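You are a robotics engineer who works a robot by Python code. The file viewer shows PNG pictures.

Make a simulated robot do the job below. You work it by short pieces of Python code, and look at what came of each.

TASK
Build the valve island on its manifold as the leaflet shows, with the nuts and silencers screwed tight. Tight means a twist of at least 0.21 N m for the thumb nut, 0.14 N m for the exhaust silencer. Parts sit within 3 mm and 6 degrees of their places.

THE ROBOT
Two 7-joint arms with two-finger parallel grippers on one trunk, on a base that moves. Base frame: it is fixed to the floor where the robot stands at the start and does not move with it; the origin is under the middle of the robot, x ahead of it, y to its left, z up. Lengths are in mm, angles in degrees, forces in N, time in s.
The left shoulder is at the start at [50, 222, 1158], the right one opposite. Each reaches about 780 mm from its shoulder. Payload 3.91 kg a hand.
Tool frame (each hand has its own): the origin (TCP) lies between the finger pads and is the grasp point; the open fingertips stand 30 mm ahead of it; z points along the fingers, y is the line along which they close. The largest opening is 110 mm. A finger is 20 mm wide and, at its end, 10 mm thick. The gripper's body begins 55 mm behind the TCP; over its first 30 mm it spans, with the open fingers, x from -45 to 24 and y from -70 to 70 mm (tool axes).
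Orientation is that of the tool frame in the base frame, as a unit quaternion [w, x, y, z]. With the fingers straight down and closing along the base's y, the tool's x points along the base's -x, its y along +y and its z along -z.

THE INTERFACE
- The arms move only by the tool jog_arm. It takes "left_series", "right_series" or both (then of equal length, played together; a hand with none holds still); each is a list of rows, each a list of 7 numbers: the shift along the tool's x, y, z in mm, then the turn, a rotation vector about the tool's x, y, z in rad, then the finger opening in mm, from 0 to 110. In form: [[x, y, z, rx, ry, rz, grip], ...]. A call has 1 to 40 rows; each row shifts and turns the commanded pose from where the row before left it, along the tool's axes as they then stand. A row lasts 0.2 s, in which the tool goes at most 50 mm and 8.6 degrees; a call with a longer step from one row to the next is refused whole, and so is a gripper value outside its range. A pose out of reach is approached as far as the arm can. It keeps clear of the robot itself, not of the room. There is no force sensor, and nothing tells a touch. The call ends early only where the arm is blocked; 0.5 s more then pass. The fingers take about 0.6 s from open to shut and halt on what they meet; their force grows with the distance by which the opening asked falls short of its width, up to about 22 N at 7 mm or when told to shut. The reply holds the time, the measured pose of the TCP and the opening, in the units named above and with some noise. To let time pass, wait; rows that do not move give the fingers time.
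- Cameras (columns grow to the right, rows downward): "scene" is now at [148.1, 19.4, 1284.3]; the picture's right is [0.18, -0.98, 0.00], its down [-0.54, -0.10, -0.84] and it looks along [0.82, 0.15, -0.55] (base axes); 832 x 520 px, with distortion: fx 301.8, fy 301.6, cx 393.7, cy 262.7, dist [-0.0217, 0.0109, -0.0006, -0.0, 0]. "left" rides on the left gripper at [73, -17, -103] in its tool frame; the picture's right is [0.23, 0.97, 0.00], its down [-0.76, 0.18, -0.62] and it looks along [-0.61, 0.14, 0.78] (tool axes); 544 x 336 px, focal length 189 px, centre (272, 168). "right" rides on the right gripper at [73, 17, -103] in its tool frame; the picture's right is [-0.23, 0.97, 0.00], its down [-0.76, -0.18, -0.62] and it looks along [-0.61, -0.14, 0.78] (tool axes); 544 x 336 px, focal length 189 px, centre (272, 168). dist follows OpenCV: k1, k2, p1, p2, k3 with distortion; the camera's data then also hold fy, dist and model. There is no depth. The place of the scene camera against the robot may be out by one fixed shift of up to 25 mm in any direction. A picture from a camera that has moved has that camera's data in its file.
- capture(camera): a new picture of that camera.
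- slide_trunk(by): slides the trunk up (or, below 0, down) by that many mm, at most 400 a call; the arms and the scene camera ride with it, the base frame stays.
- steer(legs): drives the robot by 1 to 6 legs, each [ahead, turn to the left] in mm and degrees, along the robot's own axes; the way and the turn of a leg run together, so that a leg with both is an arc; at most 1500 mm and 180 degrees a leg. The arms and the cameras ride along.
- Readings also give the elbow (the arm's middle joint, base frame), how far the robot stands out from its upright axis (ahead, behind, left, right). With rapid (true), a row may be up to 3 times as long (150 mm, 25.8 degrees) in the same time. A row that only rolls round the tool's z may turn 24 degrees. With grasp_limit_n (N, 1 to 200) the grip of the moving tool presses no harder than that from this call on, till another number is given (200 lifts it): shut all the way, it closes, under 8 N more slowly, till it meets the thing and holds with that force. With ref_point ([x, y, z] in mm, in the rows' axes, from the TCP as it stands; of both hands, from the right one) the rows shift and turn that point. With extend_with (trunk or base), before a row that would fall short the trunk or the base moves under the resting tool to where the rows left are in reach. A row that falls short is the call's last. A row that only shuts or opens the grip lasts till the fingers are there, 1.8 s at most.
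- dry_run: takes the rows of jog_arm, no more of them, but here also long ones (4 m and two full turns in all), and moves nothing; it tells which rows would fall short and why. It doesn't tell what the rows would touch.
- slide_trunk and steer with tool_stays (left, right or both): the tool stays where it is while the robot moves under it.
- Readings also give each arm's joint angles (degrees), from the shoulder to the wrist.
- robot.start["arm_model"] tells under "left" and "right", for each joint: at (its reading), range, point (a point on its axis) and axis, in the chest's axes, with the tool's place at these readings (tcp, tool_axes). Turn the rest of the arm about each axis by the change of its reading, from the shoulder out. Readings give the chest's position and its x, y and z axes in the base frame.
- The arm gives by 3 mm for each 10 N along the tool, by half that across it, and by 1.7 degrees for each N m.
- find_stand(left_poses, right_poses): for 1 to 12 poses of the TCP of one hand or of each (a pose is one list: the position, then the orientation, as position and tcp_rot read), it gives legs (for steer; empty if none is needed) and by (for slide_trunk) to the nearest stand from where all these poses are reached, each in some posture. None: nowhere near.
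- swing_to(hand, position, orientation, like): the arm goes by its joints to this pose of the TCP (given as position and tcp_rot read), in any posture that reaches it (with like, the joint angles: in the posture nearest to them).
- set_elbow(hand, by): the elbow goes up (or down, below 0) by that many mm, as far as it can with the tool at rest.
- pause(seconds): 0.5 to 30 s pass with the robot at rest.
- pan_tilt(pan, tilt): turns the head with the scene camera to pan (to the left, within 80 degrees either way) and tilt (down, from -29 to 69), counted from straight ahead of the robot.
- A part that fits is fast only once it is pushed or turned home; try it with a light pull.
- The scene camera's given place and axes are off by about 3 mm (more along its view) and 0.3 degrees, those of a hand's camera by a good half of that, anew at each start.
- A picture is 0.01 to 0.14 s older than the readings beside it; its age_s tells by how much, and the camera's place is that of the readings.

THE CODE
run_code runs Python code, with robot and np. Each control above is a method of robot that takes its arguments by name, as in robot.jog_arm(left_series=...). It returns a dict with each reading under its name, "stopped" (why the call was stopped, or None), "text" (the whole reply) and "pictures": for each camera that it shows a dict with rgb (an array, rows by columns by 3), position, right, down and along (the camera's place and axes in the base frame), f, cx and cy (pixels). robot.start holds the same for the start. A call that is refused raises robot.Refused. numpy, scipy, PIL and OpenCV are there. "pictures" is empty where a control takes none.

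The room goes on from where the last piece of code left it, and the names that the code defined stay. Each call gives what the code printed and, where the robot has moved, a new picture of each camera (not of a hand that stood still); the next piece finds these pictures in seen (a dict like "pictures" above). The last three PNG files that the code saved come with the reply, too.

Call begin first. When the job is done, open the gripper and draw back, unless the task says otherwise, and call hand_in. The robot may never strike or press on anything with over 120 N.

Request:
begin()

```text
The code runs in /workdir/runs/start0.
t: 0.0
left_position: [353.3, 270.4, 1212.0]
left_tcp_rot: [0.0, -0.001, 1.0, 0.0]
left_grip_width: 110.0
left_joint angles: [-15.8, 131.7, 42.5, 104.3, 134.0, -96.7, 38.7]
left_elbow: [122.1, 435.2, 1350.1]
right_position: [333.5, -72.6, 1115.4]
right_tcp_rot: [0.0, 0.001, 1.0, 0.0]
right_grip_width: 110.3
right_joint angles: [110.3, 30.3, -82.3, 114.0, -66.4, 98.7, -93.2]
right_elbow: [299.0, -354.9, 1250.9]
trunk travel left (down, up): [-400.0, 82.0]
robot x, y, heading: [-0.1, 0.5, 0.0]
stands out: [400.0, 293.0, 510.0, 415.0]
chest position: [-0.0, -0.4, 1157.2]
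chest axes: [[1.0, 0.0, 0.0], [0.0, 1.0, 0.0], [0.0, 0.0, 1.0]]
head pan, tilt: [10.2, 33.3]
at 0 s; pictures: scene, right, left
```

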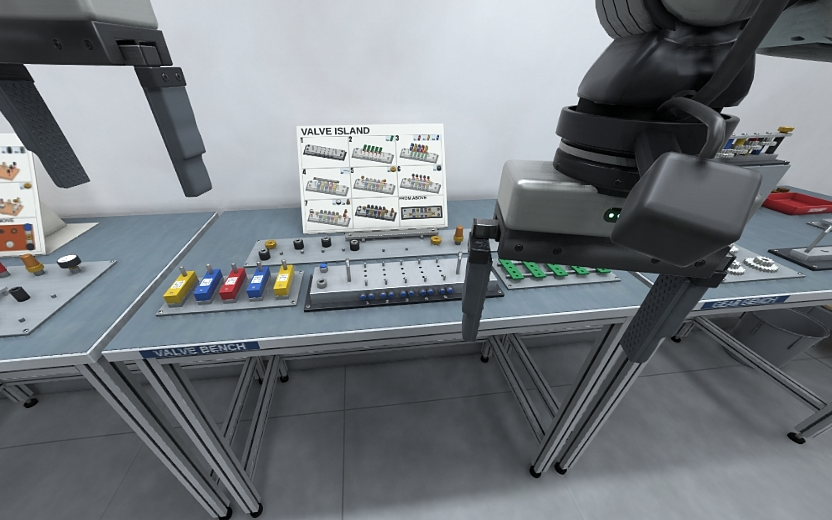

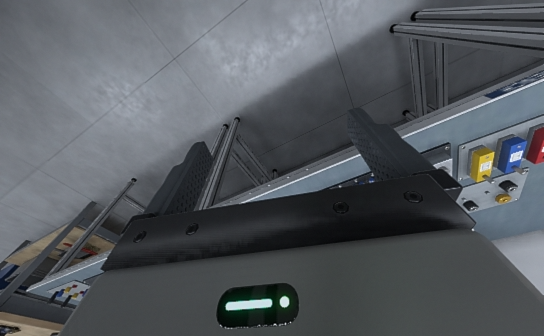

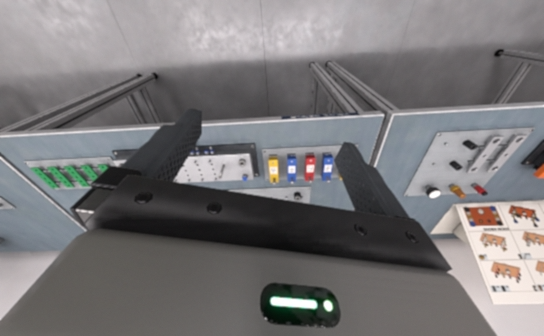

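```python
import numpy as np, cv2, json
from PIL import Image
s=robot.start
print(s.keys())
for k,v in s['pictures'].items():
    print(k,{a:(b if a!='rgb' else b.shape) for a,b in v.items()})
print(s['arm_model'])
print(s['text'])
def crop(img,x0,y0,x1,y1,z,name):
    im=Image.fromarray(img[y0:y1,x0:x1]).resize((int((x1-x0)*z),int((y1-y0)*z)),Image.LANCZOS); im.save(name)
crop(s['pictures']['scene']['rgb'],280,110,470,245,6,'a.png')
crop(s['pictures']['scene']['rgb'],140,215,640,330,3,'b.png')
```

```text
dict_keys(['stopped', 'text', 't', 'left_position', 'left_tcp_rot', 'left_grip_width', 'left_joint angles', 'left_elbow', 'right_position', 'right_tcp_rot', 'right_grip_width', 'right_joint angles', 'right_elbow', 'trunk travel left (down, up)', 'robot x, y, heading', 'stands out', 'chest position', 'chest axes', 'head pan, tilt', 'pictures', 'arm_model'])
scene {'position': array([ 148.1,   19.4, 1284.3]), 'right': array([ 0.1768, -0.9842,  0.    ]), 'down': array([-0.5401, -0.097 , -0.836 ]), 'along': array([ 0.8228,  0.1478, -0.5488]), 'f': 301.8, 'cx': 393.7, 'cy': 262.7, 'fy': 301.6, 'dist': array([-0.0217,  0.0109, -0.0006, -0.    ,  0.    ]), 'model': 'radial', 'age_s': 0.029, 'rgb': (520, 832, 3)}
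right {'position': array([ 263. ,  -56. , 1218.2]), 'right': array([0.2282, 0.9736, 0.0016]), 'down': array([ 0.7614, -0.1796,  0.6228]), 'along': array([ 0.6066, -0.141 , -0.7823]), 'f': 189.2, 'cx': 272.0, 'cy': 168.0, 'age_s': 0.052, 'rgb': (336, 544, 3)}
left {'position': array([ 279.5,  252.5, 1314.7]), 'right': array([-2.277e-01,  9.738e-01, -9.000e-04]), 'down': array([0.7618, 0.1788, 0.6227]), 'along': array([ 0.6065,  0.1411, -0.7825]), 'f': 189.2, 'cx': 272.0, 'cy': 168.0, 'age_s': 0.054, 'rgb': (336, 544, 3)}
{'left': {'at': [-15.8, 131.68, 42.48, 104.29, 134.01, -96.73, 38.67], 'range': [[-66.0, 170.0], [-23.0, 147.0], [-147.0, 147.0], [2.0, 144.0], [-164.0, 164.0], [-115.0, 115.0], [-172.0, 172.0]], 'point': [[50.0, 157.8, 0.0], [50.0, 222.2, 0.0], [66.2, 288.9, 57.1], [120.8, 435.5, 196.1], [200.0, 390.7, 220.8], [352.0, 269.4, 243.8], [352.1, 269.4, 188.8]], 'axis': [[0.0, -1.0, 0.0], [0.9622, 0.0, -0.2723], [-0.181, -0.7469, -0.6398], [0.4998, 0.4904, -0.7139], [-0.7761, 0.6195, -0.1178], [-0.6238, -0.7816, -0.0004], [-0.0007, 0.0001, 1.0]], 'slides': [False, False, False, False, False, False, False], 'tcp': [352.2, 269.4, 53.8], 'tool_axes': [[-1.0, -0.0012, -0.0007], [-0.0012, 1.0, -0.0001], [0.0007, -0.0001, -1.0]]}, 'right': {'at': [110.34, 30.31, -82.25, 114.01, -66.37, 98.73, -93.19], 'range': [[-66.0, 170.0], [-23.0, 147.0], [-147.0, 147.0], [2.0, 144.0], [-164.0, 164.0], [-115.0, 115.0], [-172.0, 172.0]], 'point': [[50.0, -157.8, 0.0], [50.0, -222.2, 0.0], [122.3, -267.3, 26.8], [299.3, -355.3, 95.3], [322.7, -266.7, 117.3], [333.7, -73.4, 147.1], [333.7, -73.4, 92.1]], 'axis': [[0.0, -1.0, 0.0], [0.3476, 0.0, -0.9376], [0.8094, -0.5047, 0.3001], [-0.4083, -0.1164, 0.9054], [0.0561, 0.9868, 0.1522], [-0.9984, 0.0568, -0.0001], [0.0001, 0.0004, -1.0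]], 'slides': [False, False, False, False, False, False, False], 'tcp': [333.7, -73.3, -42.9], 'tool_axes': [[-1.0, 0.0012, -0.0001], [0.0012, 1.0, 0.0004], [0.0001, 0.0004, -1.0]]}}
t: 0.0
left_position: [353.3, 270.4, 1212.0]
left_tcp_rot: [0.0, -0.001, 1.0, 0.0]
left_grip_width: 110.0
left_joint angles: [-15.8, 131.7, 42.5, 104.3, 134.0, -96.7, 38.7]
left_elbow: [122.1, 435.2, 1350.1]
right_position: [333.5, -72.6, 1115.4]
right_tcp_rot: [0.0, 0.001, 1.0, 0.0]
right_grip_width: 110.3
right_joint angles: [110.3, 30.3, -82.3, 114.0, -66.4, 98.7, -93.2]
right_elbow: [299.0, -354.9, 1250.9]
trunk travel left (down, up): [-400.0, 82.0]
robot x, y, heading: [-0.1, 0.5, 0.0]
stands out: [400.0, 293.0, 510.0, 415.0]
chest position: [-0.0, -0.4, 1157.2]
chest axes: [[1.0, 0.0, 0.0], [0.0, 1.0, 0.0], [0.0, 0.0, 1.0]]
head pan, tilt: [10.2, 33.3]
at 0 s; pictures: a.png, b.png
```

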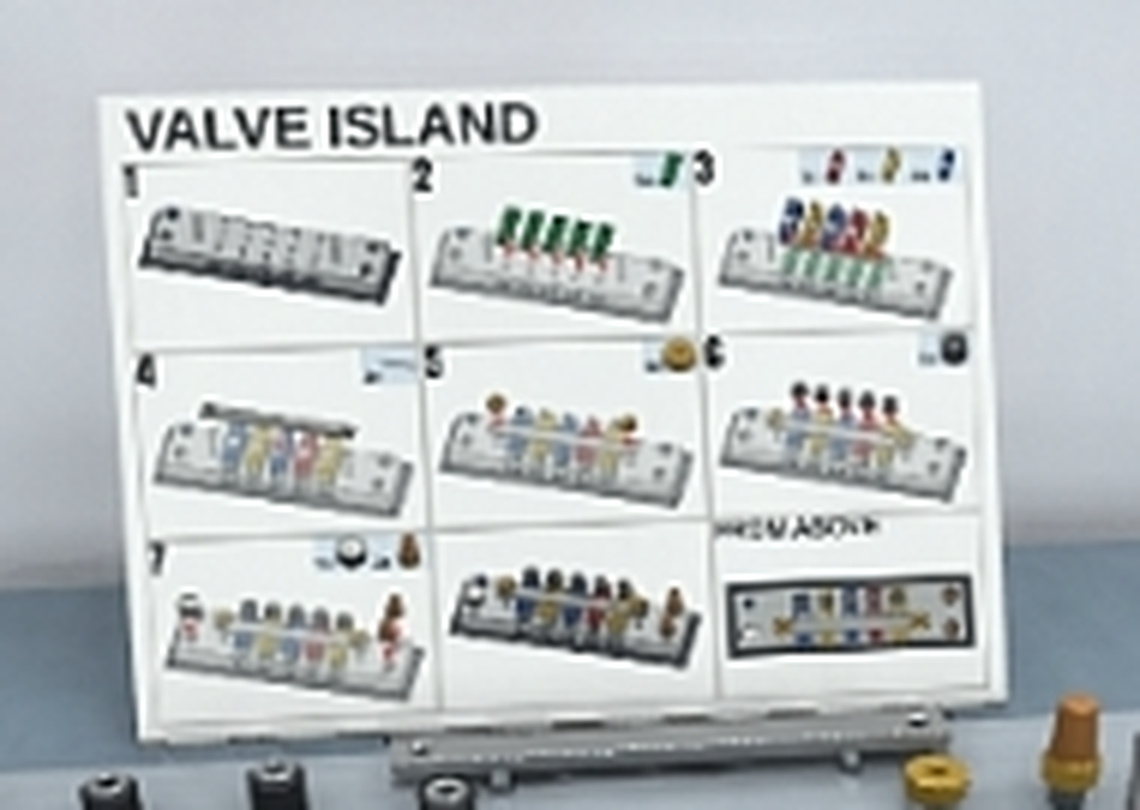

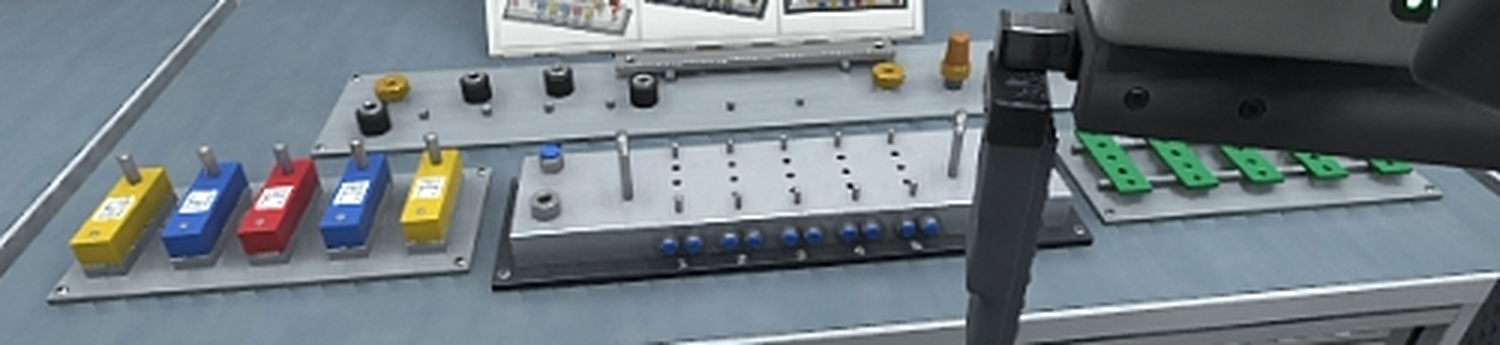

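```python
lib = r'''
import numpy as np, cv2, time
from PIL import Image, ImageDraw
from scipy.spatial.transform import Rotation as Rot
np.set_printoptions(precision=2, suppress=True, linewidth=160)
def q2R(q): return Rot.from_quat([q[1],q[2],q[3],q[0]]).as_matrix()
def R2q(R):
    q=Rot.from_matrix(R).as_quat(); return [float(q[3]),float(q[0]),float(q[1]),float(q[2])]
def Rz(d): return Rot.from_euler('z',d,degrees=True).as_matrix()
def Ry(d): return Rot.from_euler('y',d,degrees=True).as_matrix()
def Rx(d): return Rot.from_euler('x',d,degrees=True).as_matrix()
DOWN=np.array([[-1.,0,0],[0,1,0],[0,0,-1]])
def Kof(p): return np.array([[p['f'],0,p['cx']],[0,p.get('fy',p['f']),p['cy']],[0,0,1.]])
def Rof(p): return np.array([p['right'],p['down'],p['along']],float)
def ray(p,uv):
    uv=np.array(uv,float).reshape(-1,1,2)
    n=cv2.undistortPoints(uv,Kof(p),np.array(p.get('dist',np.zeros(5)),float)).reshape(-1,2)
    d=np.c_[n,np.ones(len(n))]@Rof(p)
    d/=np.linalg.norm(d,axis=1)[:,None]
    return d[0] if len(d)==1 else d
def proj(p,X):
    X=np.array(X,float).reshape(-1,3)
    c=(X-np.array(p['position']))@Rof(p).T
    n=c[:,:2]/c[:,2:3]
    if 'dist' in p:
        k1,k2,p1,p2,k3=p['dist']; x,y=n.T; r2=x*x+y*y; f=1+k1*r2+k2*r2**2+k3*r2**3
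        n=np.c_[x*f+2*p1*x*y+p2*(r2+2*x*x), y*f+p1*(r2+2*y*y)+2*p2*x*y]
    uv=np.c_[n[:,0]*p['f']+p['cx'], n[:,1]*p.get('fy',p['f'])+p['cy']]
    return uv[0] if len(uv)==1 else uv
def onz(p,uv,z):
    d=np.atleast_2d(ray(p,uv)); o=np.array(p['position'],float)
    r=o+d*((z-o[2])/d[:,2:3])
    return r[0] if len(r)==1 else r
def tri(obs):
    A=np.zeros((3,3));b=np.zeros(3)
    for p,uv in obs:
        d=ray(p,uv);M=np.eye(3)-np.outer(d,d);A+=M;b+=M@np.array(p['position'])
    X=np.linalg.solve(A,b)
    return X,np.array([np.linalg.norm(proj(p,X)-np.array(uv)) for p,uv in obs])
def crop(img,x0,y0,x1,y1,z,name,grid=0,pts=None):
    if isinstance(img,dict): img=img['rgb']
    x0=max(0,int(x0));y0=max(0,int(y0));x1=min(img.shape[1],int(x1));y1=min(img.shape[0],int(y1))
    im=Image.fromarray(img[y0:y1,x0:x1]).resize((int((x1-x0)*z),int((y1-y0)*z)),Image.BICUBIC)
    d=ImageDraw.Draw(im)
    if grid:
        for x in range((x0//grid+1)*grid,x1,grid):
            X=(x-x0+.5)*z; d.line([X,0,X,8],fill=(255,255,0)); d.text((X+2,8),str(x),fill=(255,255,0))
        for y in range((y0//grid+1)*grid,y1,grid):
            Y=(y-y0+.5)*z; d.line([0,Y,8,Y],fill=(255,255,0)); d.text((10,Y-4),str(y),fill=(255,255,0))
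    if pts is not None:
        for u,v in np.array(pts).reshape(-1,2):
            X=(u-x0+.5)*z;Y=(v-y0+.5)*z
            d.line([X-4,Y,X+4,Y],fill=(255,0,255));d.line([X,Y-4,X,Y+4],fill=(255,0,255))
    if name: im.save(name)
    return im
'''
open('lib.py','w').write(lib); exec(lib)
P=robot.start['pictures']
print(tri([(P['scene'],(284,279)),(P['left'],(273,168))]))
print(tri([(P['scene'],(234,282)),(P['left'],(310,168))]))
print(tri([(P['scene'],(284,279)),(P['right'],(481,160))]))
print(tri([(P['scene'],(322,283)),(P['left'],(241,161))]))
```

```text
(array([585.97, 324.1 , 923.6 ]), array([1.87, 1.36]))
(array([564.37, 421.31, 920.38]), array([1.22, 0.86]))
(array([611.28, 338.22, 892.93]), array([5.36, 6.15]))
(array([576.38, 238.63, 931.85]), array([2.06, 1.53]))
at 0 s; pictures: none, as the robot has not moved
```

```python
S=P['scene']
for n,uv in dict(edgeL=(105,353),edgeR=(632,307),backL=(222,211),manFL=(305,310),manFR=(503,295),valFL=(157,315),valFR=(297,304),gasFL=(509,288),gasFR=(619,279),trayFL=(245,266),leafBL=(303,234),leafBR=(450,229)).items():
    print(n,onz(S,uv,880),onz(S,uv,860))
print(tri([(P['scene'],(105,353)),(P['left'],(385,116))]))
print(tri([(P['scene'],(305,310)),(P['left'],(254,143))]))
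```

```text
edgeL [393.92 558.74 880.  ] [406.08 585.42 860.  ]
edgeR [ 678.72 -371.84  880.  ] [ 704.97 -391.19  860.  ]
backL [961.75 746.43 880.  ] [1002.   782.4  860. ]
manFL [555.65 270.51 880.  ] [575.81 282.93 860.  ]
manFR [ 672.86 -119.96  880.  ] [ 698.81 -126.85  860.  ]
valFL [489.88 548.54 880.  ] [506.78 574.71 860.  ]
valFR [569.56 293.95 880.  ] [590.4  307.53 860.  ]
gasFL [ 699.85 -135.72  880.  ] [ 727.14 -143.39  860.  ]
gasFR [ 777.88 -387.73  880.  ] [ 809.04 -407.87  860.  ]
trayFL [676.38 478.62 880.  ] [702.51 501.33 860.  ]
leafBL [855.65 410.13 880.  ] [890.65 429.46 860.  ]
leafBR [961.62  -2.9  880.  ] [1001.86   -4.    860.  ]
(array([398.05, 563.37, 875.71]), array([1.56, 0.91]))
(array([539.75, 263.3 , 892.59]), array([1.49, 1.04]))
at 0 s; pictures: none, as the robot has not moved
```

```python
r=robot.pan_tilt(pan=0,tilt=69)
print(r['text'])
```

```text
t: 1.4
left_position: [353.3, 270.4, 1212.0]
left_tcp_rot: [0.0, -0.001, 1.0, 0.0]
left_grip_width: 110.0
left_joint angles: [-15.8, 131.7, 42.5, 104.3, 134.0, -96.7, 38.7]
left_elbow: [122.1, 435.2, 1350.1]
right_position: [333.6, -72.6, 1115.4]
right_tcp_rot: [0.0, 0.001, 1.0, 0.0]
right_grip_width: 110.3
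right_joint angles: [110.3, 30.3, -82.3, 114.0, -66.4, 98.7, -93.2]
right_elbow: [299.0, -354.9, 1250.9]
trunk travel left (down, up): [-400.0, 82.0]
robot x, y, heading: [-0.1, 0.5, 0.0]
stands out: [400.0, 293.0, 510.0, 415.0]
chest position: [-0.0, -0.4, 1157.2]
chest axes: [[1.0, 0.0, 0.0], [0.0, 1.0, 0.0], [0.0, 0.0, 1.0]]
head pan, tilt: [0.1, 68.7]
at 1 s; pictures: scene
```

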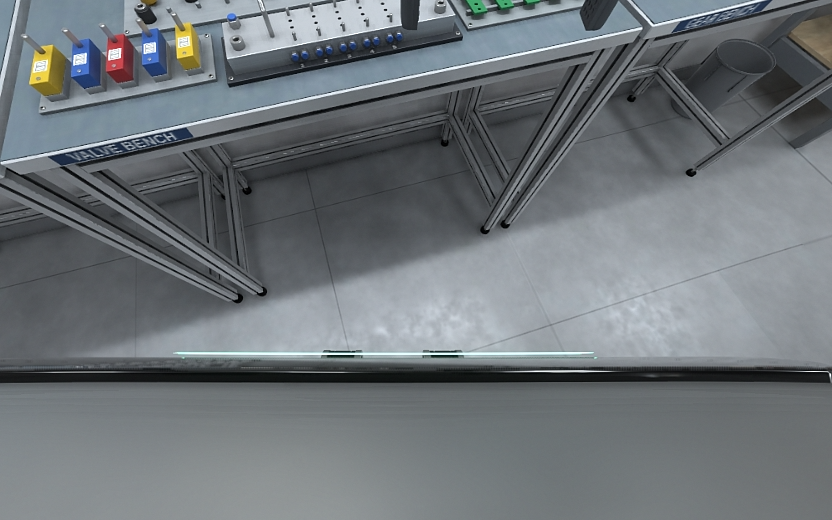

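```python
S2=r['pictures']['scene'] if r['pictures'] else seen['scene']
print(S2['position'])
for uv in [(264,292),(485,231),(246,191),(445,144)]: print(onz(S2,uv,0))
print(tri([(P['scene'],(257,511)),(S2,(264,292))]))
for uv in [(2,163),(641,26),(228,86),(462,39)]: print(onz(S2,uv,880))
help(robot.jog_arm); print([a for a in dir(robot) if not a.startswith('_')])
```

```text
[ 105.     0.1 1228.4]
[450.14 548.48   0.  ]
[ 739.63 -415.96    0.  ]
[955.68 716.25   0.  ]
[1244.26 -264.37    0.  ]
(array([454.23, 559.02, -18.63]), array([0.82, 0.62]))
[392.5  559.36 880.  ]
[ 700.28 -446.19  880.  ]
[548.52 269.69 880.  ]
[ 664.35 -119.72  880.  ]
Help on function call in module __main__:

call(**given)

['Refused', 'start']
at 1 s; pictures: none, as the robot has not moved
```

```python
r=robot.steer(legs=[[0,-8.5],[240,0],[0,25.5]])
print(r['text'])
r=robot.pan_tilt(pan=0,tilt=40)
```

```text
t: 5.3
left_position: [494.8, 324.8, 1211.2]
left_tcp_rot: [0.0, -0.149, 0.989, 0.0]
left_grip_width: 110.0
left_joint angles: [-15.8, 131.7, 42.4, 104.3, 134.0, -96.7, 38.6]
left_elbow: [224.3, 414.5, 1354.4]
right_position: [577.8, -8.2, 1115.8]
right_tcp_rot: [0.0, -0.148, 0.989, 0.001]
right_grip_width: 110.3
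right_joint angles: [110.4, 30.3, -82.2, 113.9, -66.4, 98.8, -93.2]
right_elbow: [626.3, -288.8, 1253.0]
trunk travel left (down, up): [-400.0, 82.0]
robot x, y, heading: [240.5, -35.6, 17.3]
stands out: [400.0, 293.0, 510.0, 415.0]
chest position: [237.2, -35.7, 1158.7]
chest axes: [[0.956, 0.2932, -0.0001], [-0.2932, 0.956, 0.0001], [0.0001, -0.0001, 1.0]]
head pan, tilt: [0.1, 68.7]
at 7 s; pictures: scene, right, left
```

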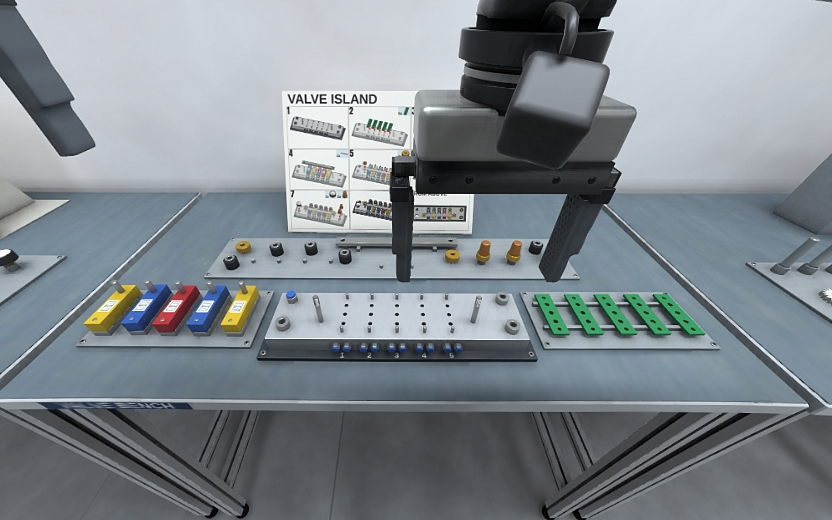

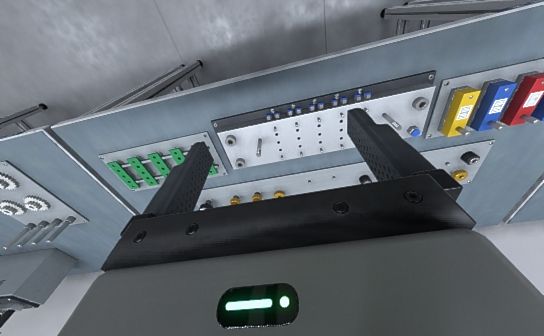

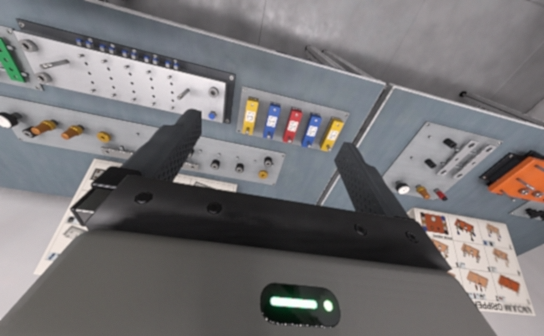

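```python
lib2 = r'''
WH=17.0; W0=np.array([240.,-36.,0]); RW=Rz(WH)
def toW(p): return (np.array(p,float)-W0)@RW
def toB(p): return np.array(p,float)@RW.T+W0
def picW(p):
    q=dict(p); q['position']=toW(p['position'])
    for k in('right','down','along'): q[k]=np.array(p[k],float)@RW
    return q
class St: pass
if 'st' not in globals():
    st=St(); st.cmd={}; st.meas={}; st.grip={'left':110.,'right':110.}; st.last=None; st.w={}; st.j={}; st.pics={}
def upd(r):
    st.last=r
    for h in('left','right'):
        if h+'_position' in r:
            st.meas[h]=(toW(r[h+'_position']), RW.T@q2R(r[h+'_tcp_rot']))
            st.w[h]=r[h+'_grip_width']; st.j[h]=np.array(r[h+'_joint angles'])
    if r.get('stopped'): print('STOPPED:',r['stopped'])
    return r
def sync(h=None):
    for k in([h] if h else['left','right']): st.cmd[k]=(st.meas[k][0].copy(),st.meas[k][1].copy())
def ori(yaw=0,tilt=0,roll=0): return Rz(yaw)@Ry(-tilt)@Rx(roll)@DOWN
def rows_to(p0,R0,p1,R1,g,step=40,astep=8):
    rv=Rot.from_matrix(R0.T@R1).as_rotvec(); ang=np.degrees(np.linalg.norm(rv))
    n=int(max(1,np.ceil(np.linalg.norm(p1-p0)/step-1e-9),np.ceil(ang/astep-1e-9)))
    rows=[];R=R0.copy()
    for i in range(n):
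        d=R.T@((p1-p0)/n); rows.append([*map(float,d),*map(float,rv/n),float(g)]); R=R@Rot.from_rotvec(rv/n).as_matrix()
    return rows
def show(h):
    p,R=st.meas[h];c,Rc=st.cmd[h]
    e=np.degrees(Rot.from_matrix(R@Rc.T).as_rotvec())
    print(h,'pos',p,'err',p-c,'rerr',e,'w',st.w[h],'j',st.j[h],'t',st.last['t'])
def play(h,rows,**kw):
    r=None
    for i in range(0,len(rows),40):
        r=upd(robot.jog_arm(**{h+'_series':rows[i:i+40]},**kw))
        if r.get('stopped'): print(r['text'][:600]); return r,False
    return r,True
def mv(h,p=None,R=None,g=None,step=40,astep=8,quiet=False,**kw):
    p0,R0=st.cmd[h]
    p=p0 if p is None else np.array(p,float); R=R0 if R is None else R
    if g is not None: st.grip[h]=g
    r,ok=play(h,rows_to(p0,R0,p,R,st.grip[h],step,astep),**kw)
    st.cmd[h]=(p.copy(),R.copy())
    if not ok: show(h); sync(h); raise RuntimeError('stopped')
    if not quiet: show(h)
    return r
def dry(h,p,R):
    p0,R0=st.cmd[h]
    rows=rows_to(p0,R0,np.array(p,float),R,st.grip[h],100,20)
    r=robot.dry_run(**{h+'_series':rows}); return r['text']
def cap(c,name=None):
    r=robot.capture(camera=c); p=picW(r['pictures'][c]); upd(r)
    if c!='scene': p['tcp']=st.meas[c][0].copy(); p['R']=st.meas[c][1].copy(); p['w']=st.w[c]
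    if name: st.pics[name]=p
    return p
'''
open('lib2.py','w').write(lib2); exec(lib2)
upd(r); sync()
print(st.cmd)
mv('right',[300,-330,1130],ori())
print(st.last['text'])
```

```text
{'left': (array([ 348.95,  270.91, 1211.3 ]), array([[-1., -0.,  0.],
       [-0.,  1.,  0.],
       [ 0.,  0., -1.]])), 'right': (array([ 331.19,  -71.77, 1115.8 ]), array([[-1., -0.,  0.],
       [-0.,  1.,  0.],
       [-0.,  0., -1.]]))}
right pos [ 297.99 -329.83 1129.4 ] err [-2.01  0.17 -0.6 ] rerr [ 0.23 -0.03  0.14] w 110.3 j [ 109.    79.9  -75.7  122.7  -67.6  115.1 -131.6] t 8.5
t: 8.5
left_position: [494.5, 325.2, 1211.0]
left_tcp_rot: [0.001, -0.15, 0.989, 0.0]
left_grip_width: 110.0
left_joint angles: [-15.9, 131.4, 42.2, 104.8, 133.7, -96.2, 38.8]
left_elbow: [222.9, 416.3, 1354.4]
right_position: [621.4, -264.3, 1129.4]
right_tcp_rot: [0.0, -0.149, 0.989, 0.002]
right_grip_width: 110.3
right_joint angles: [109.0, 79.9, -75.7, 122.7, -67.6, 115.1, -131.6]
right_elbow: [499.5, -492.0, 1188.2]
right joints allow a turn about the tool's z of: [300.0, -40.0]
trunk travel left (down, up): [-400.0, 82.0]
robot x, y, heading: [240.5, -35.6, 17.3]
stands out: [400.0, 293.0, 511.0, 576.0]
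chest position: [236.8, -35.0, 1161.5]
chest axes: [[0.9559, 0.2938, 0.0], [-0.2938, 0.9559, -0.0001], [0.0, 0.0001, 1.0]]
head pan, tilt: [0.1, 39.9]
at 8 s; pictures: scene, right
```

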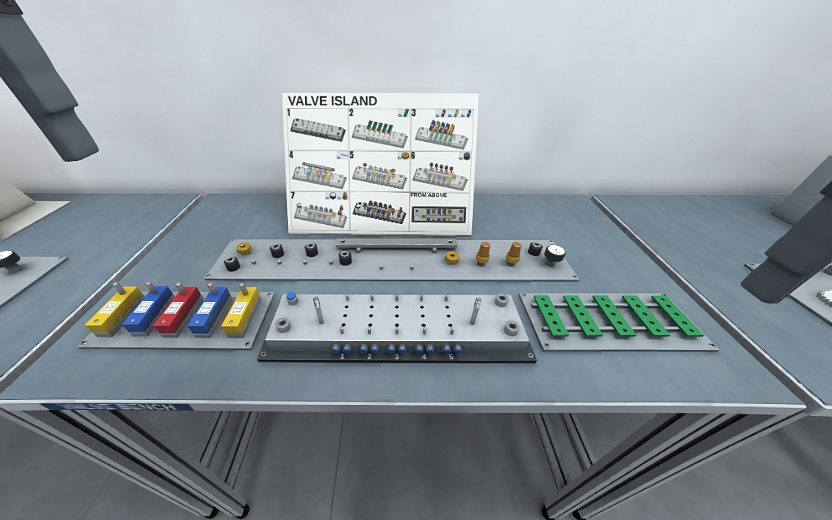

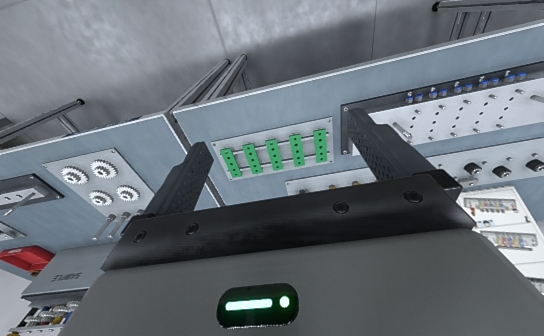

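```python
def capn(c,n=4,name=None):
    ps=[cap(c) for i in range(n)]
    p=dict(ps[-1]); p['rgb']=np.mean([q['rgb'].astype(float) for q in ps],0).round().astype(np.uint8)
    p['position']=np.mean([q['position'] for q in ps],0)
    if name: st.pics[name]=p
    return p
S=capn('scene',4,'s0')
print(S['position'],S['along'],S['right'])
crop(S,60,225,400,375,4.5,'a.png',20)
crop(S,390,225,730,375,4.5,'b.png',20)
crop(S,275,85,485,240,6,'c.png',20)
print(st.last['t'])
```

```text
[ 141.45    1.61 1275.  ] [ 0.77  0.   -0.64] [ 0. -1.  0.]
Traceback (most recent call last):
  File "code8", line 13, in <module>
    print(st.last['t'])
          ~~~~~~~^^^^^
KeyError: 't'
at 8 s; pictures: a.png, b.png, c.png
```

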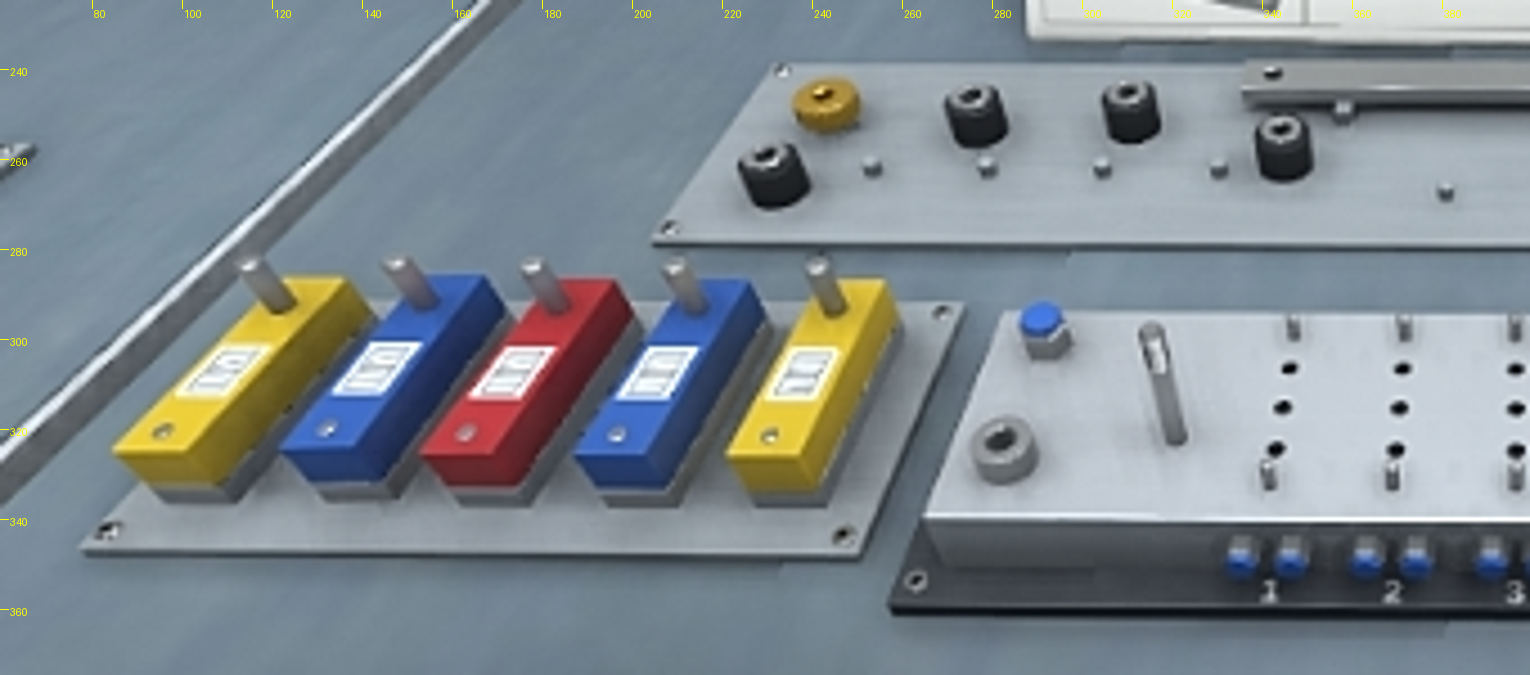

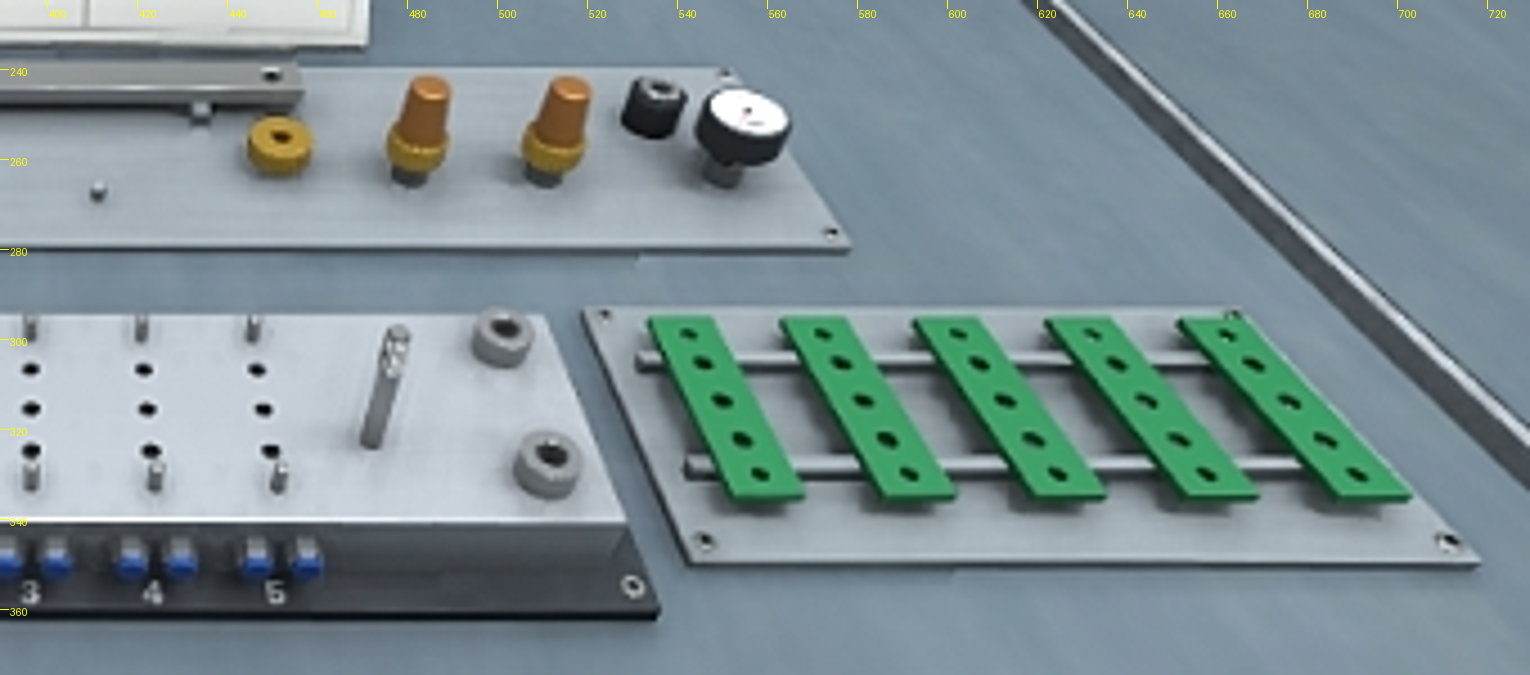

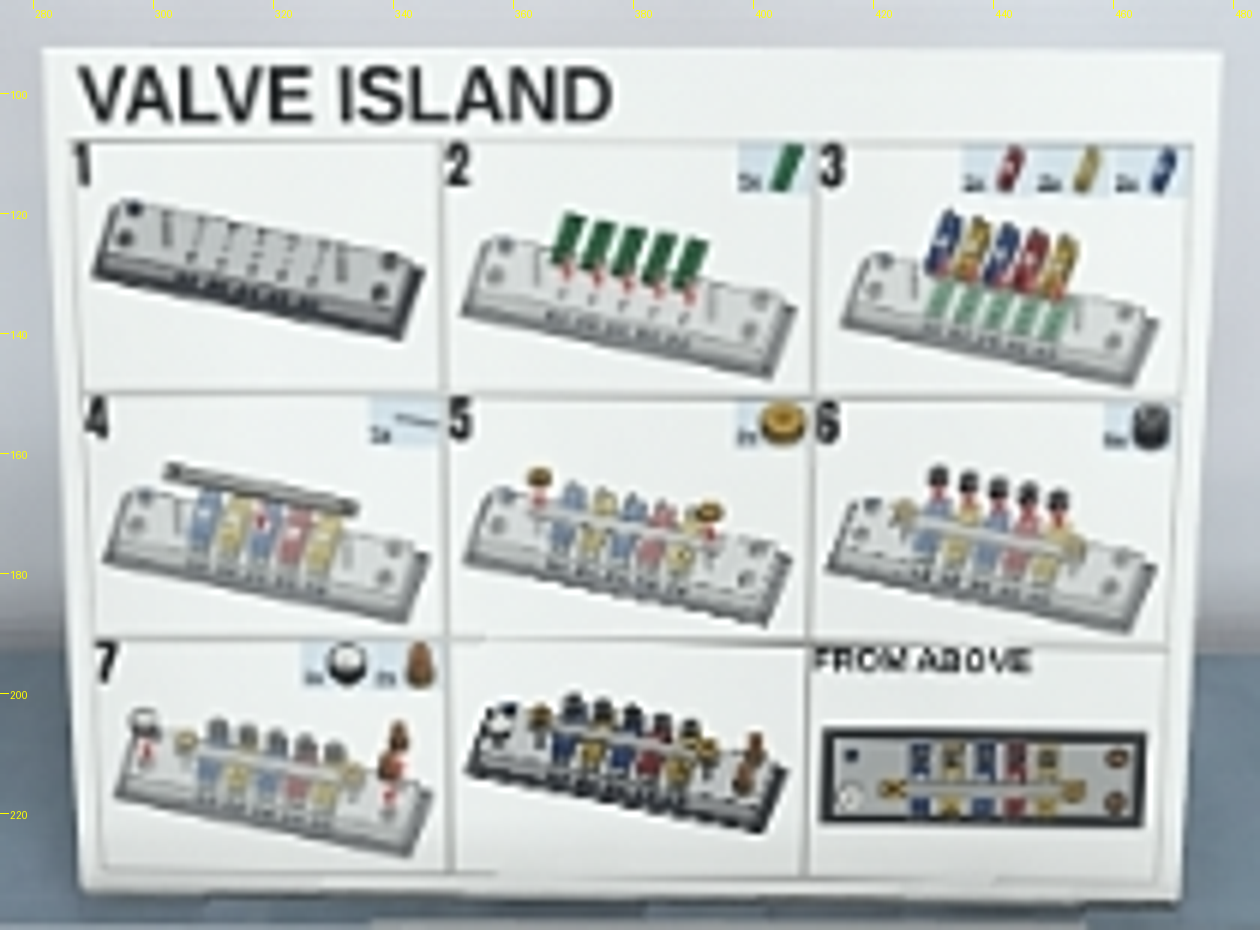

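```python
def upd(r):
    if 't' in r: st.last=r
    for h in('left','right'):
        if h+'_position' in r:
            st.meas[h]=(toW(r[h+'_position']), RW.T@q2R(r[h+'_tcp_rot']))
            st.w[h]=r[h+'_grip_width']; st.j[h]=np.array(r[h+'_joint angles'])
    if r.get('stopped'): print('STOPPED:',r['stopped'])
    return r
rr=robot.capture(camera='right'); print(rr.keys(), rr['text']); print({k:v for k,v in rr['pictures']['right'].items() if k!='rgb'})
S0=picW(P['scene'])
for a,b in [((296,125.5),(281.3,92.5)),((442.5,123.3),(477.8,93.3)),((302.5,233),(287.5,232.5)),((447.5,226),(470.7,234.3)),((322,283),(282.3,322))]:
    print(tri([(S0,a),(S,b)]))
```

```text
dict_keys(['stopped', 'text', 'taken', 'pictures']) taken
{'position': array([ 549.5, -268.4, 1232.1]), 'right': array([-0.07,  1.  ,  0.  ]), 'down': array([0.78, 0.05, 0.62]), 'along': array([ 0.62,  0.04, -0.78]), 'f': 189.2, 'cx': 272.0, 'cy': 168.0, 'age_s': 0.025}
(array([ 857.41,  241.07, 1145.08]), array([0.3 , 0.36]))
(array([ 846.2 , -171.25, 1145.19]), array([0.13, 0.13]))
(array([713.58, 246.22, 885.94]), array([0.1 , 0.08]))
(array([ 701.27, -170.5 ,  889.72]), array([0.24, 0.33]))
(array([427.46, 167.04, 918.19]), array([0.93, 1.29]))
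at 8 s; pictures: none, as the robot has not moved
```

```python
MOUNT={}
for h in('left','right'):
    p=robot.start['pictures'][h]; R=q2R(robot.start[h+'_tcp_rot']); t=np.array(robot.start[h+'_position'])
    print(h,R.T@(p['position']-t), Rof(p)@R)
LB=np.array([707,36,888.]); LU=np.array([145,0,257.]); LH=np.linalg.norm(LU); LU/=LH; LN=np.array([-LU[2],0,LU[0]])
R=ori(0,55)
print(R)
tgt=LB+LU*LH*0.62+LN*125+np.array([0,-17,0])
print(tgt)
print(dry('right',[450,-150,1150],ori(0,30)))
print(dry('right',tgt,R))
```

```text
left [  73.84  -17.75 -102.7 ] [[ 0.23  0.97  0.  ]
 [-0.76  0.18 -0.62]
 [-0.61  0.14  0.78]]
right [  70.53   16.46 -102.8 ] [[-0.23  0.97 -0.  ]
 [-0.76 -0.18 -0.62]
 [-0.61 -0.14  0.78]]
[[-0.57  0.    0.82]
 [ 0.    1.    0.  ]
 [-0.82  0.   -0.57]]
[ 688.03   19.   1108.76]
every row is in reach
every row is in reach
at 8 s; pictures: scene
```

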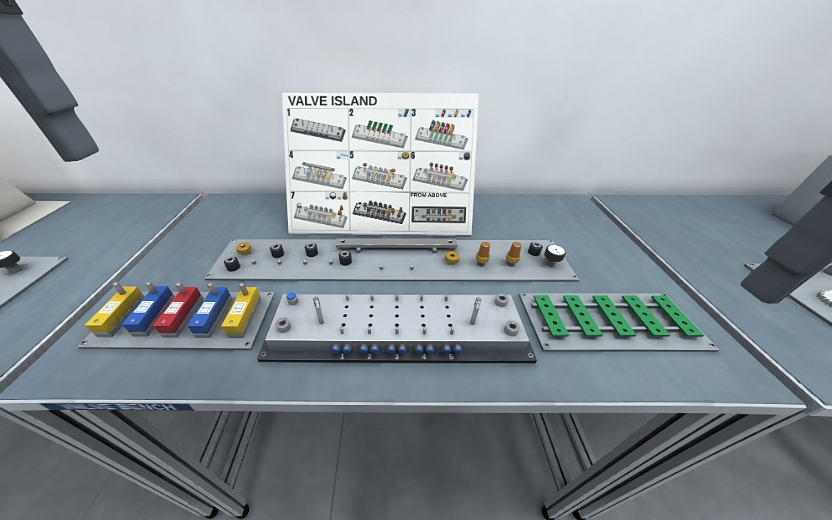

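```python
mv('right',[450,-150,1150],ori(0,30))
mv('right',[675,19,1100],ori(0,55))
p=capn('right',3,'L0')
print(p['R'].T@(p['position']-p['tcp']))
Image.fromarray(p['rgb'][::-1,::-1]).resize((544*3,336*3),Image.BICUBIC).save('a.png')
```

```text
right pos [ 449.76 -149.43 1149.6 ] err [-0.24  0.57 -0.4 ] rerr [-0.05  0.25 -0.23] w 110.3 j [ 110.7   43.6  -82.5  114.   -95.6   94.  -110. ] t 10.1
right pos [ 674.28   19.2  1099.9 ] err [-0.72  0.2  -0.1 ] rerr [-0.23 -0.01  0.13] w 110.3 j [  98.4    1.7  -94.2   58.1 -130.3   63.8 -112.2] t 12.3
[  72.81   17.43 -101.37]
at 12 s; pictures: scene, right, a.png
```

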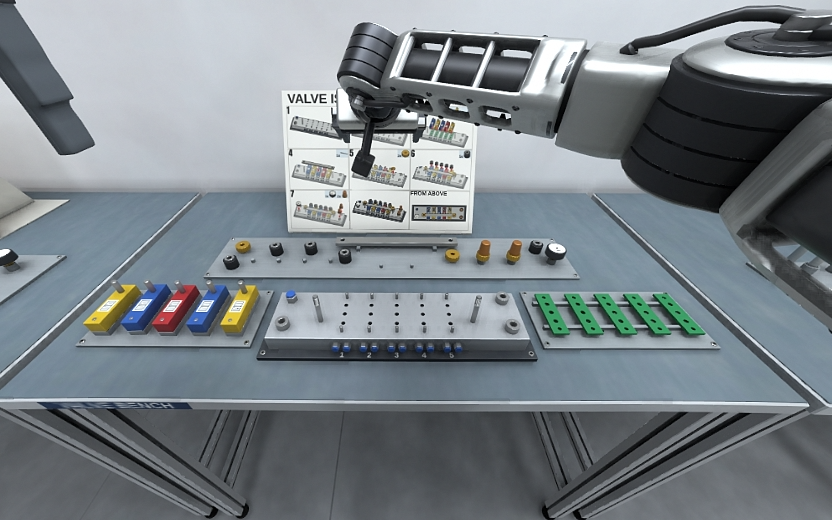

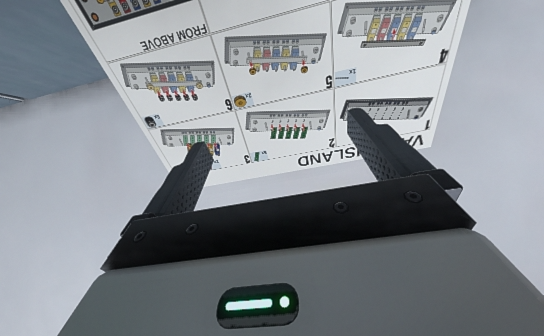

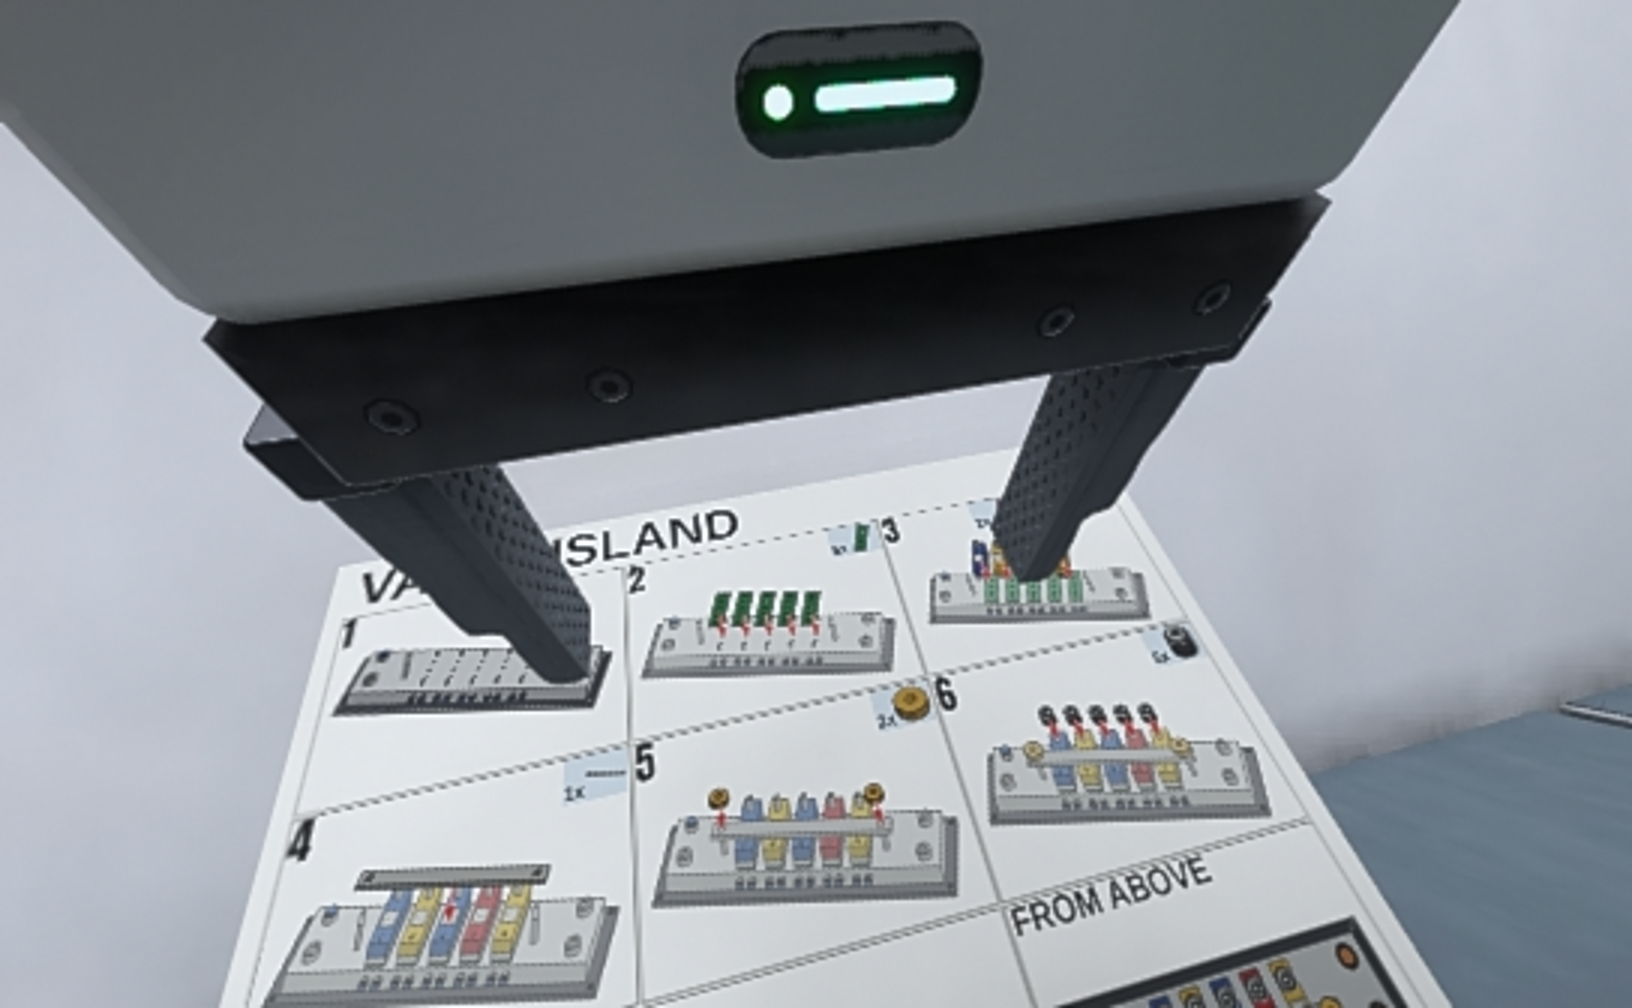

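```python
def f3(x,y,z=3): return (544-1-((x+.5)/z-.5),336-1-((y+.5)/z-.5))
print(tri([(S,(281.3,92.5)),(p,f3(338,567))]))
print(tri([(S,(409.3,191)),(p,f3(1002,903))]))
print(tri([(S,(348.8,149.7)),(p,f3(632,742))]))
print(tri([(S,(409.8,150)),(p,f3(932,675))]))
def plane_view(p,o,ex,ey,x0,x1,y0,y1,res,name=None):
    xs=np.arange(x0,x1,res); ys=np.arange(y1,y0,-res)
    X,Y=np.meshgrid(xs,ys)
    Pn=np.array(o)+X[...,None]*np.array(ex)+Y[...,None]*np.array(ey)
    uv=proj(p,Pn.reshape(-1,3)).reshape(X.shape+(2,)).astype(np.float32)
    im=cv2.remap(p['rgb'],uv[...,0],uv[...,1],cv2.INTER_CUBIC)
    if name: Image.fromarray(im).save(name)
    return im
```

```text
(array([ 915.26,  263.64, 1130.34]), array([2.07, 3.03]))
(array([729.08, -27.25, 976.64]), array([2.52, 6.34]))
(array([956.99, 127.56, 984.11]), array([1.99, 2.88]))
(array([ 797.43,  -33.74, 1034.82]), array([4.37, 7.19]))
at 12 s; pictures: none, as the robot has not moved
```

```python
mv('right',[650,-80,1060],ori(0,50))
p1=capn('right',3,'L1')
print(p1['R'].T@(p1['position']-p1['tcp']))
Image.fromarray(p1['rgb'][::-1,::-1]).resize((544*3,336*3),Image.BICUBIC).save('a.png')
```

```text
right pos [ 650.18  -79.78 1060.  ] err [0.18 0.22 0.  ] rerr [-0.29 -0.24  0.15] w 110.3 j [  96.7   21.4  -95.7   78.8 -129.1   63.9 -111.3] t 13.5
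[  72.38   16.97 -102.44]
at 14 s; pictures: scene, right, a.png
```

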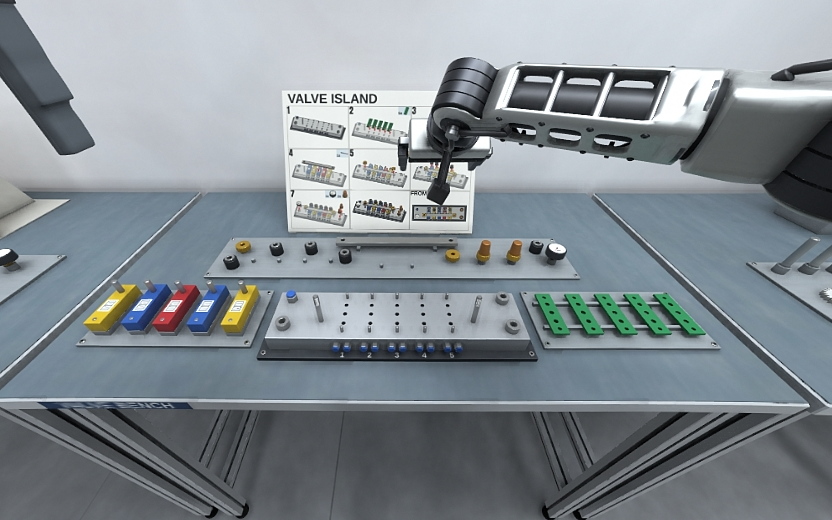

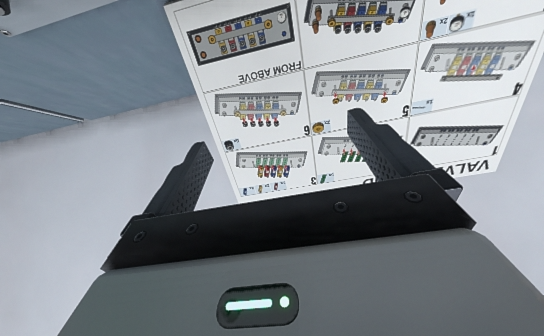

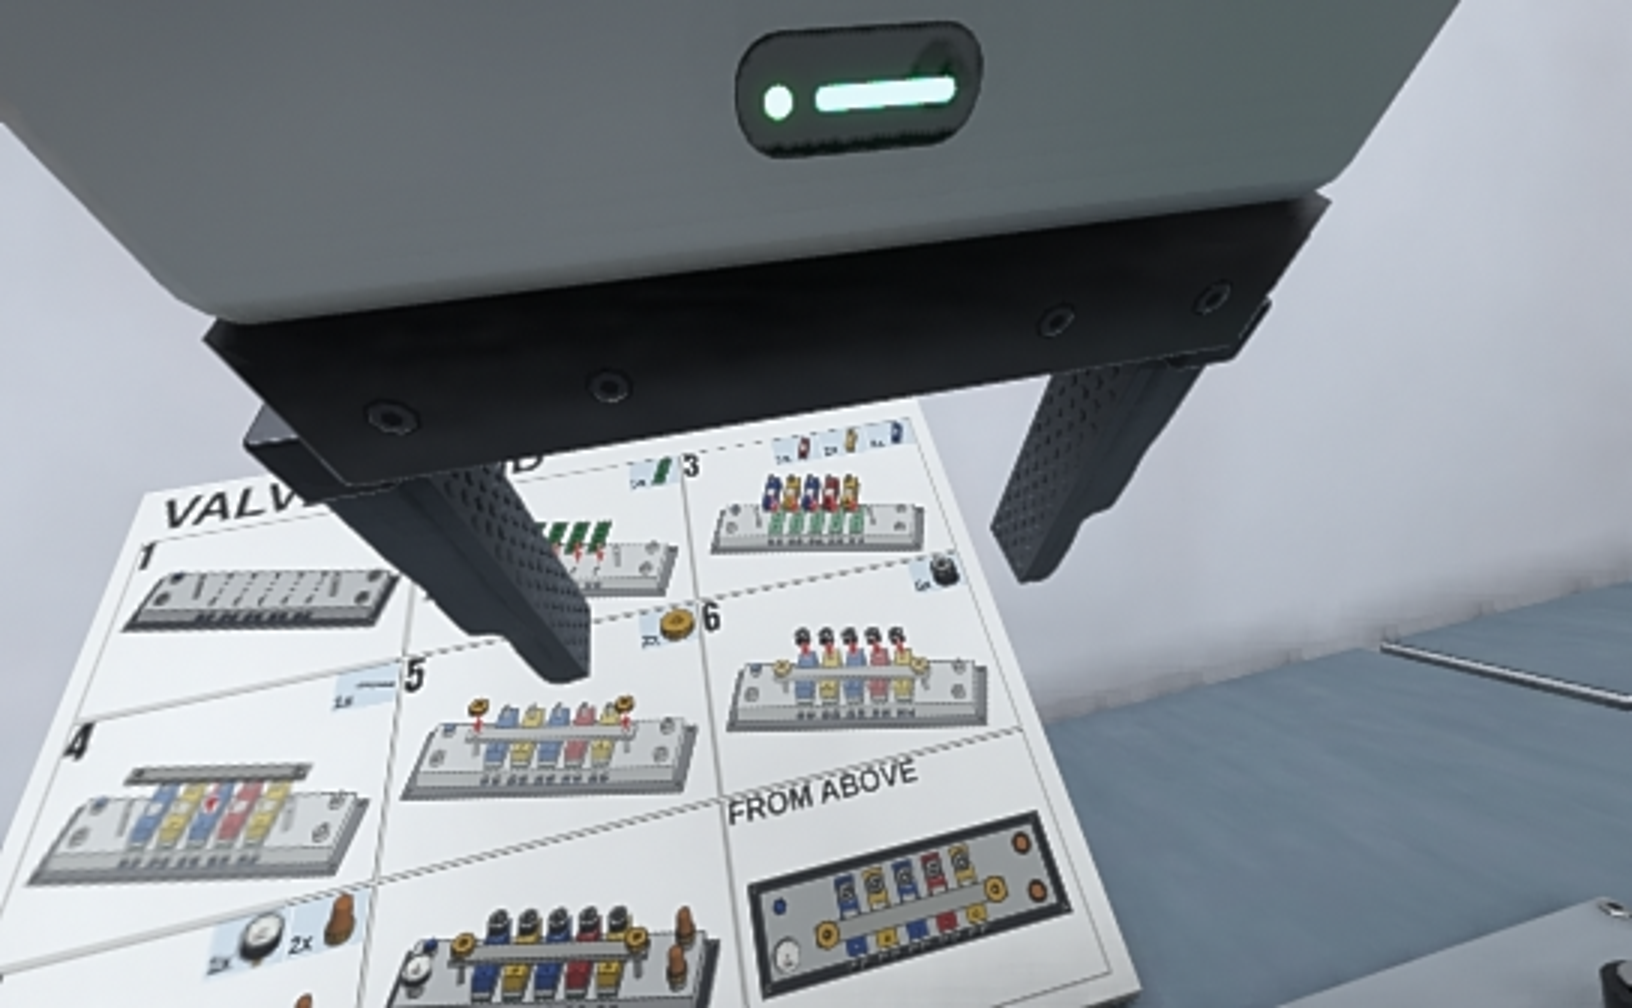

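```python
Ls=[]
for a,b in [((338,567),(144,492)),((1002,903),(722,798)),((632,742),(402,657)),((932,675),(699,599)),((1307,822),(1021,729)),((293,820),(72,726))]:
    X,e=tri([(p,f3(*a)),(p1,f3(*b))]); print(X,e); Ls.append(X)
Ls=np.array(Ls); c=Ls.mean(0); n=np.linalg.svd(Ls-c)[2][2]; n*=np.sign(n[2]); print(c,n,(Ls-c)@n)
LN=n; LC=c; LX=np.cross([0,0,1],n); LX/=np.linalg.norm(LX); LU=np.cross(n,LX); print(LX,LU)
plane_view(p1,LC,LX,LU,-200,230,-180,150,0.28,'a.png');
```

```text
[ 876.87  242.92 1124.85] [0.47 0.45]
[764.92 -37.24 945.89] [0.14 0.14]
[ 807.72   96.25 1023.11] [0.01 0.02]
[ 805.64  -39.02 1023.25] [0.04 0.06]
[ 765.21 -172.64  943.1 ] [0.22 0.18]
[ 814.06  232.99 1020.57] [0.24 0.22]
[ 805.74   53.88 1013.46] [-0.86  0.02  0.5 ] [-2.72 -0.01  3.78  3.57 -3.73 -0.89]
[-0.02 -1.    0.  ] [ 0.5  -0.01  0.86]
at 14 s; pictures: a.png
```

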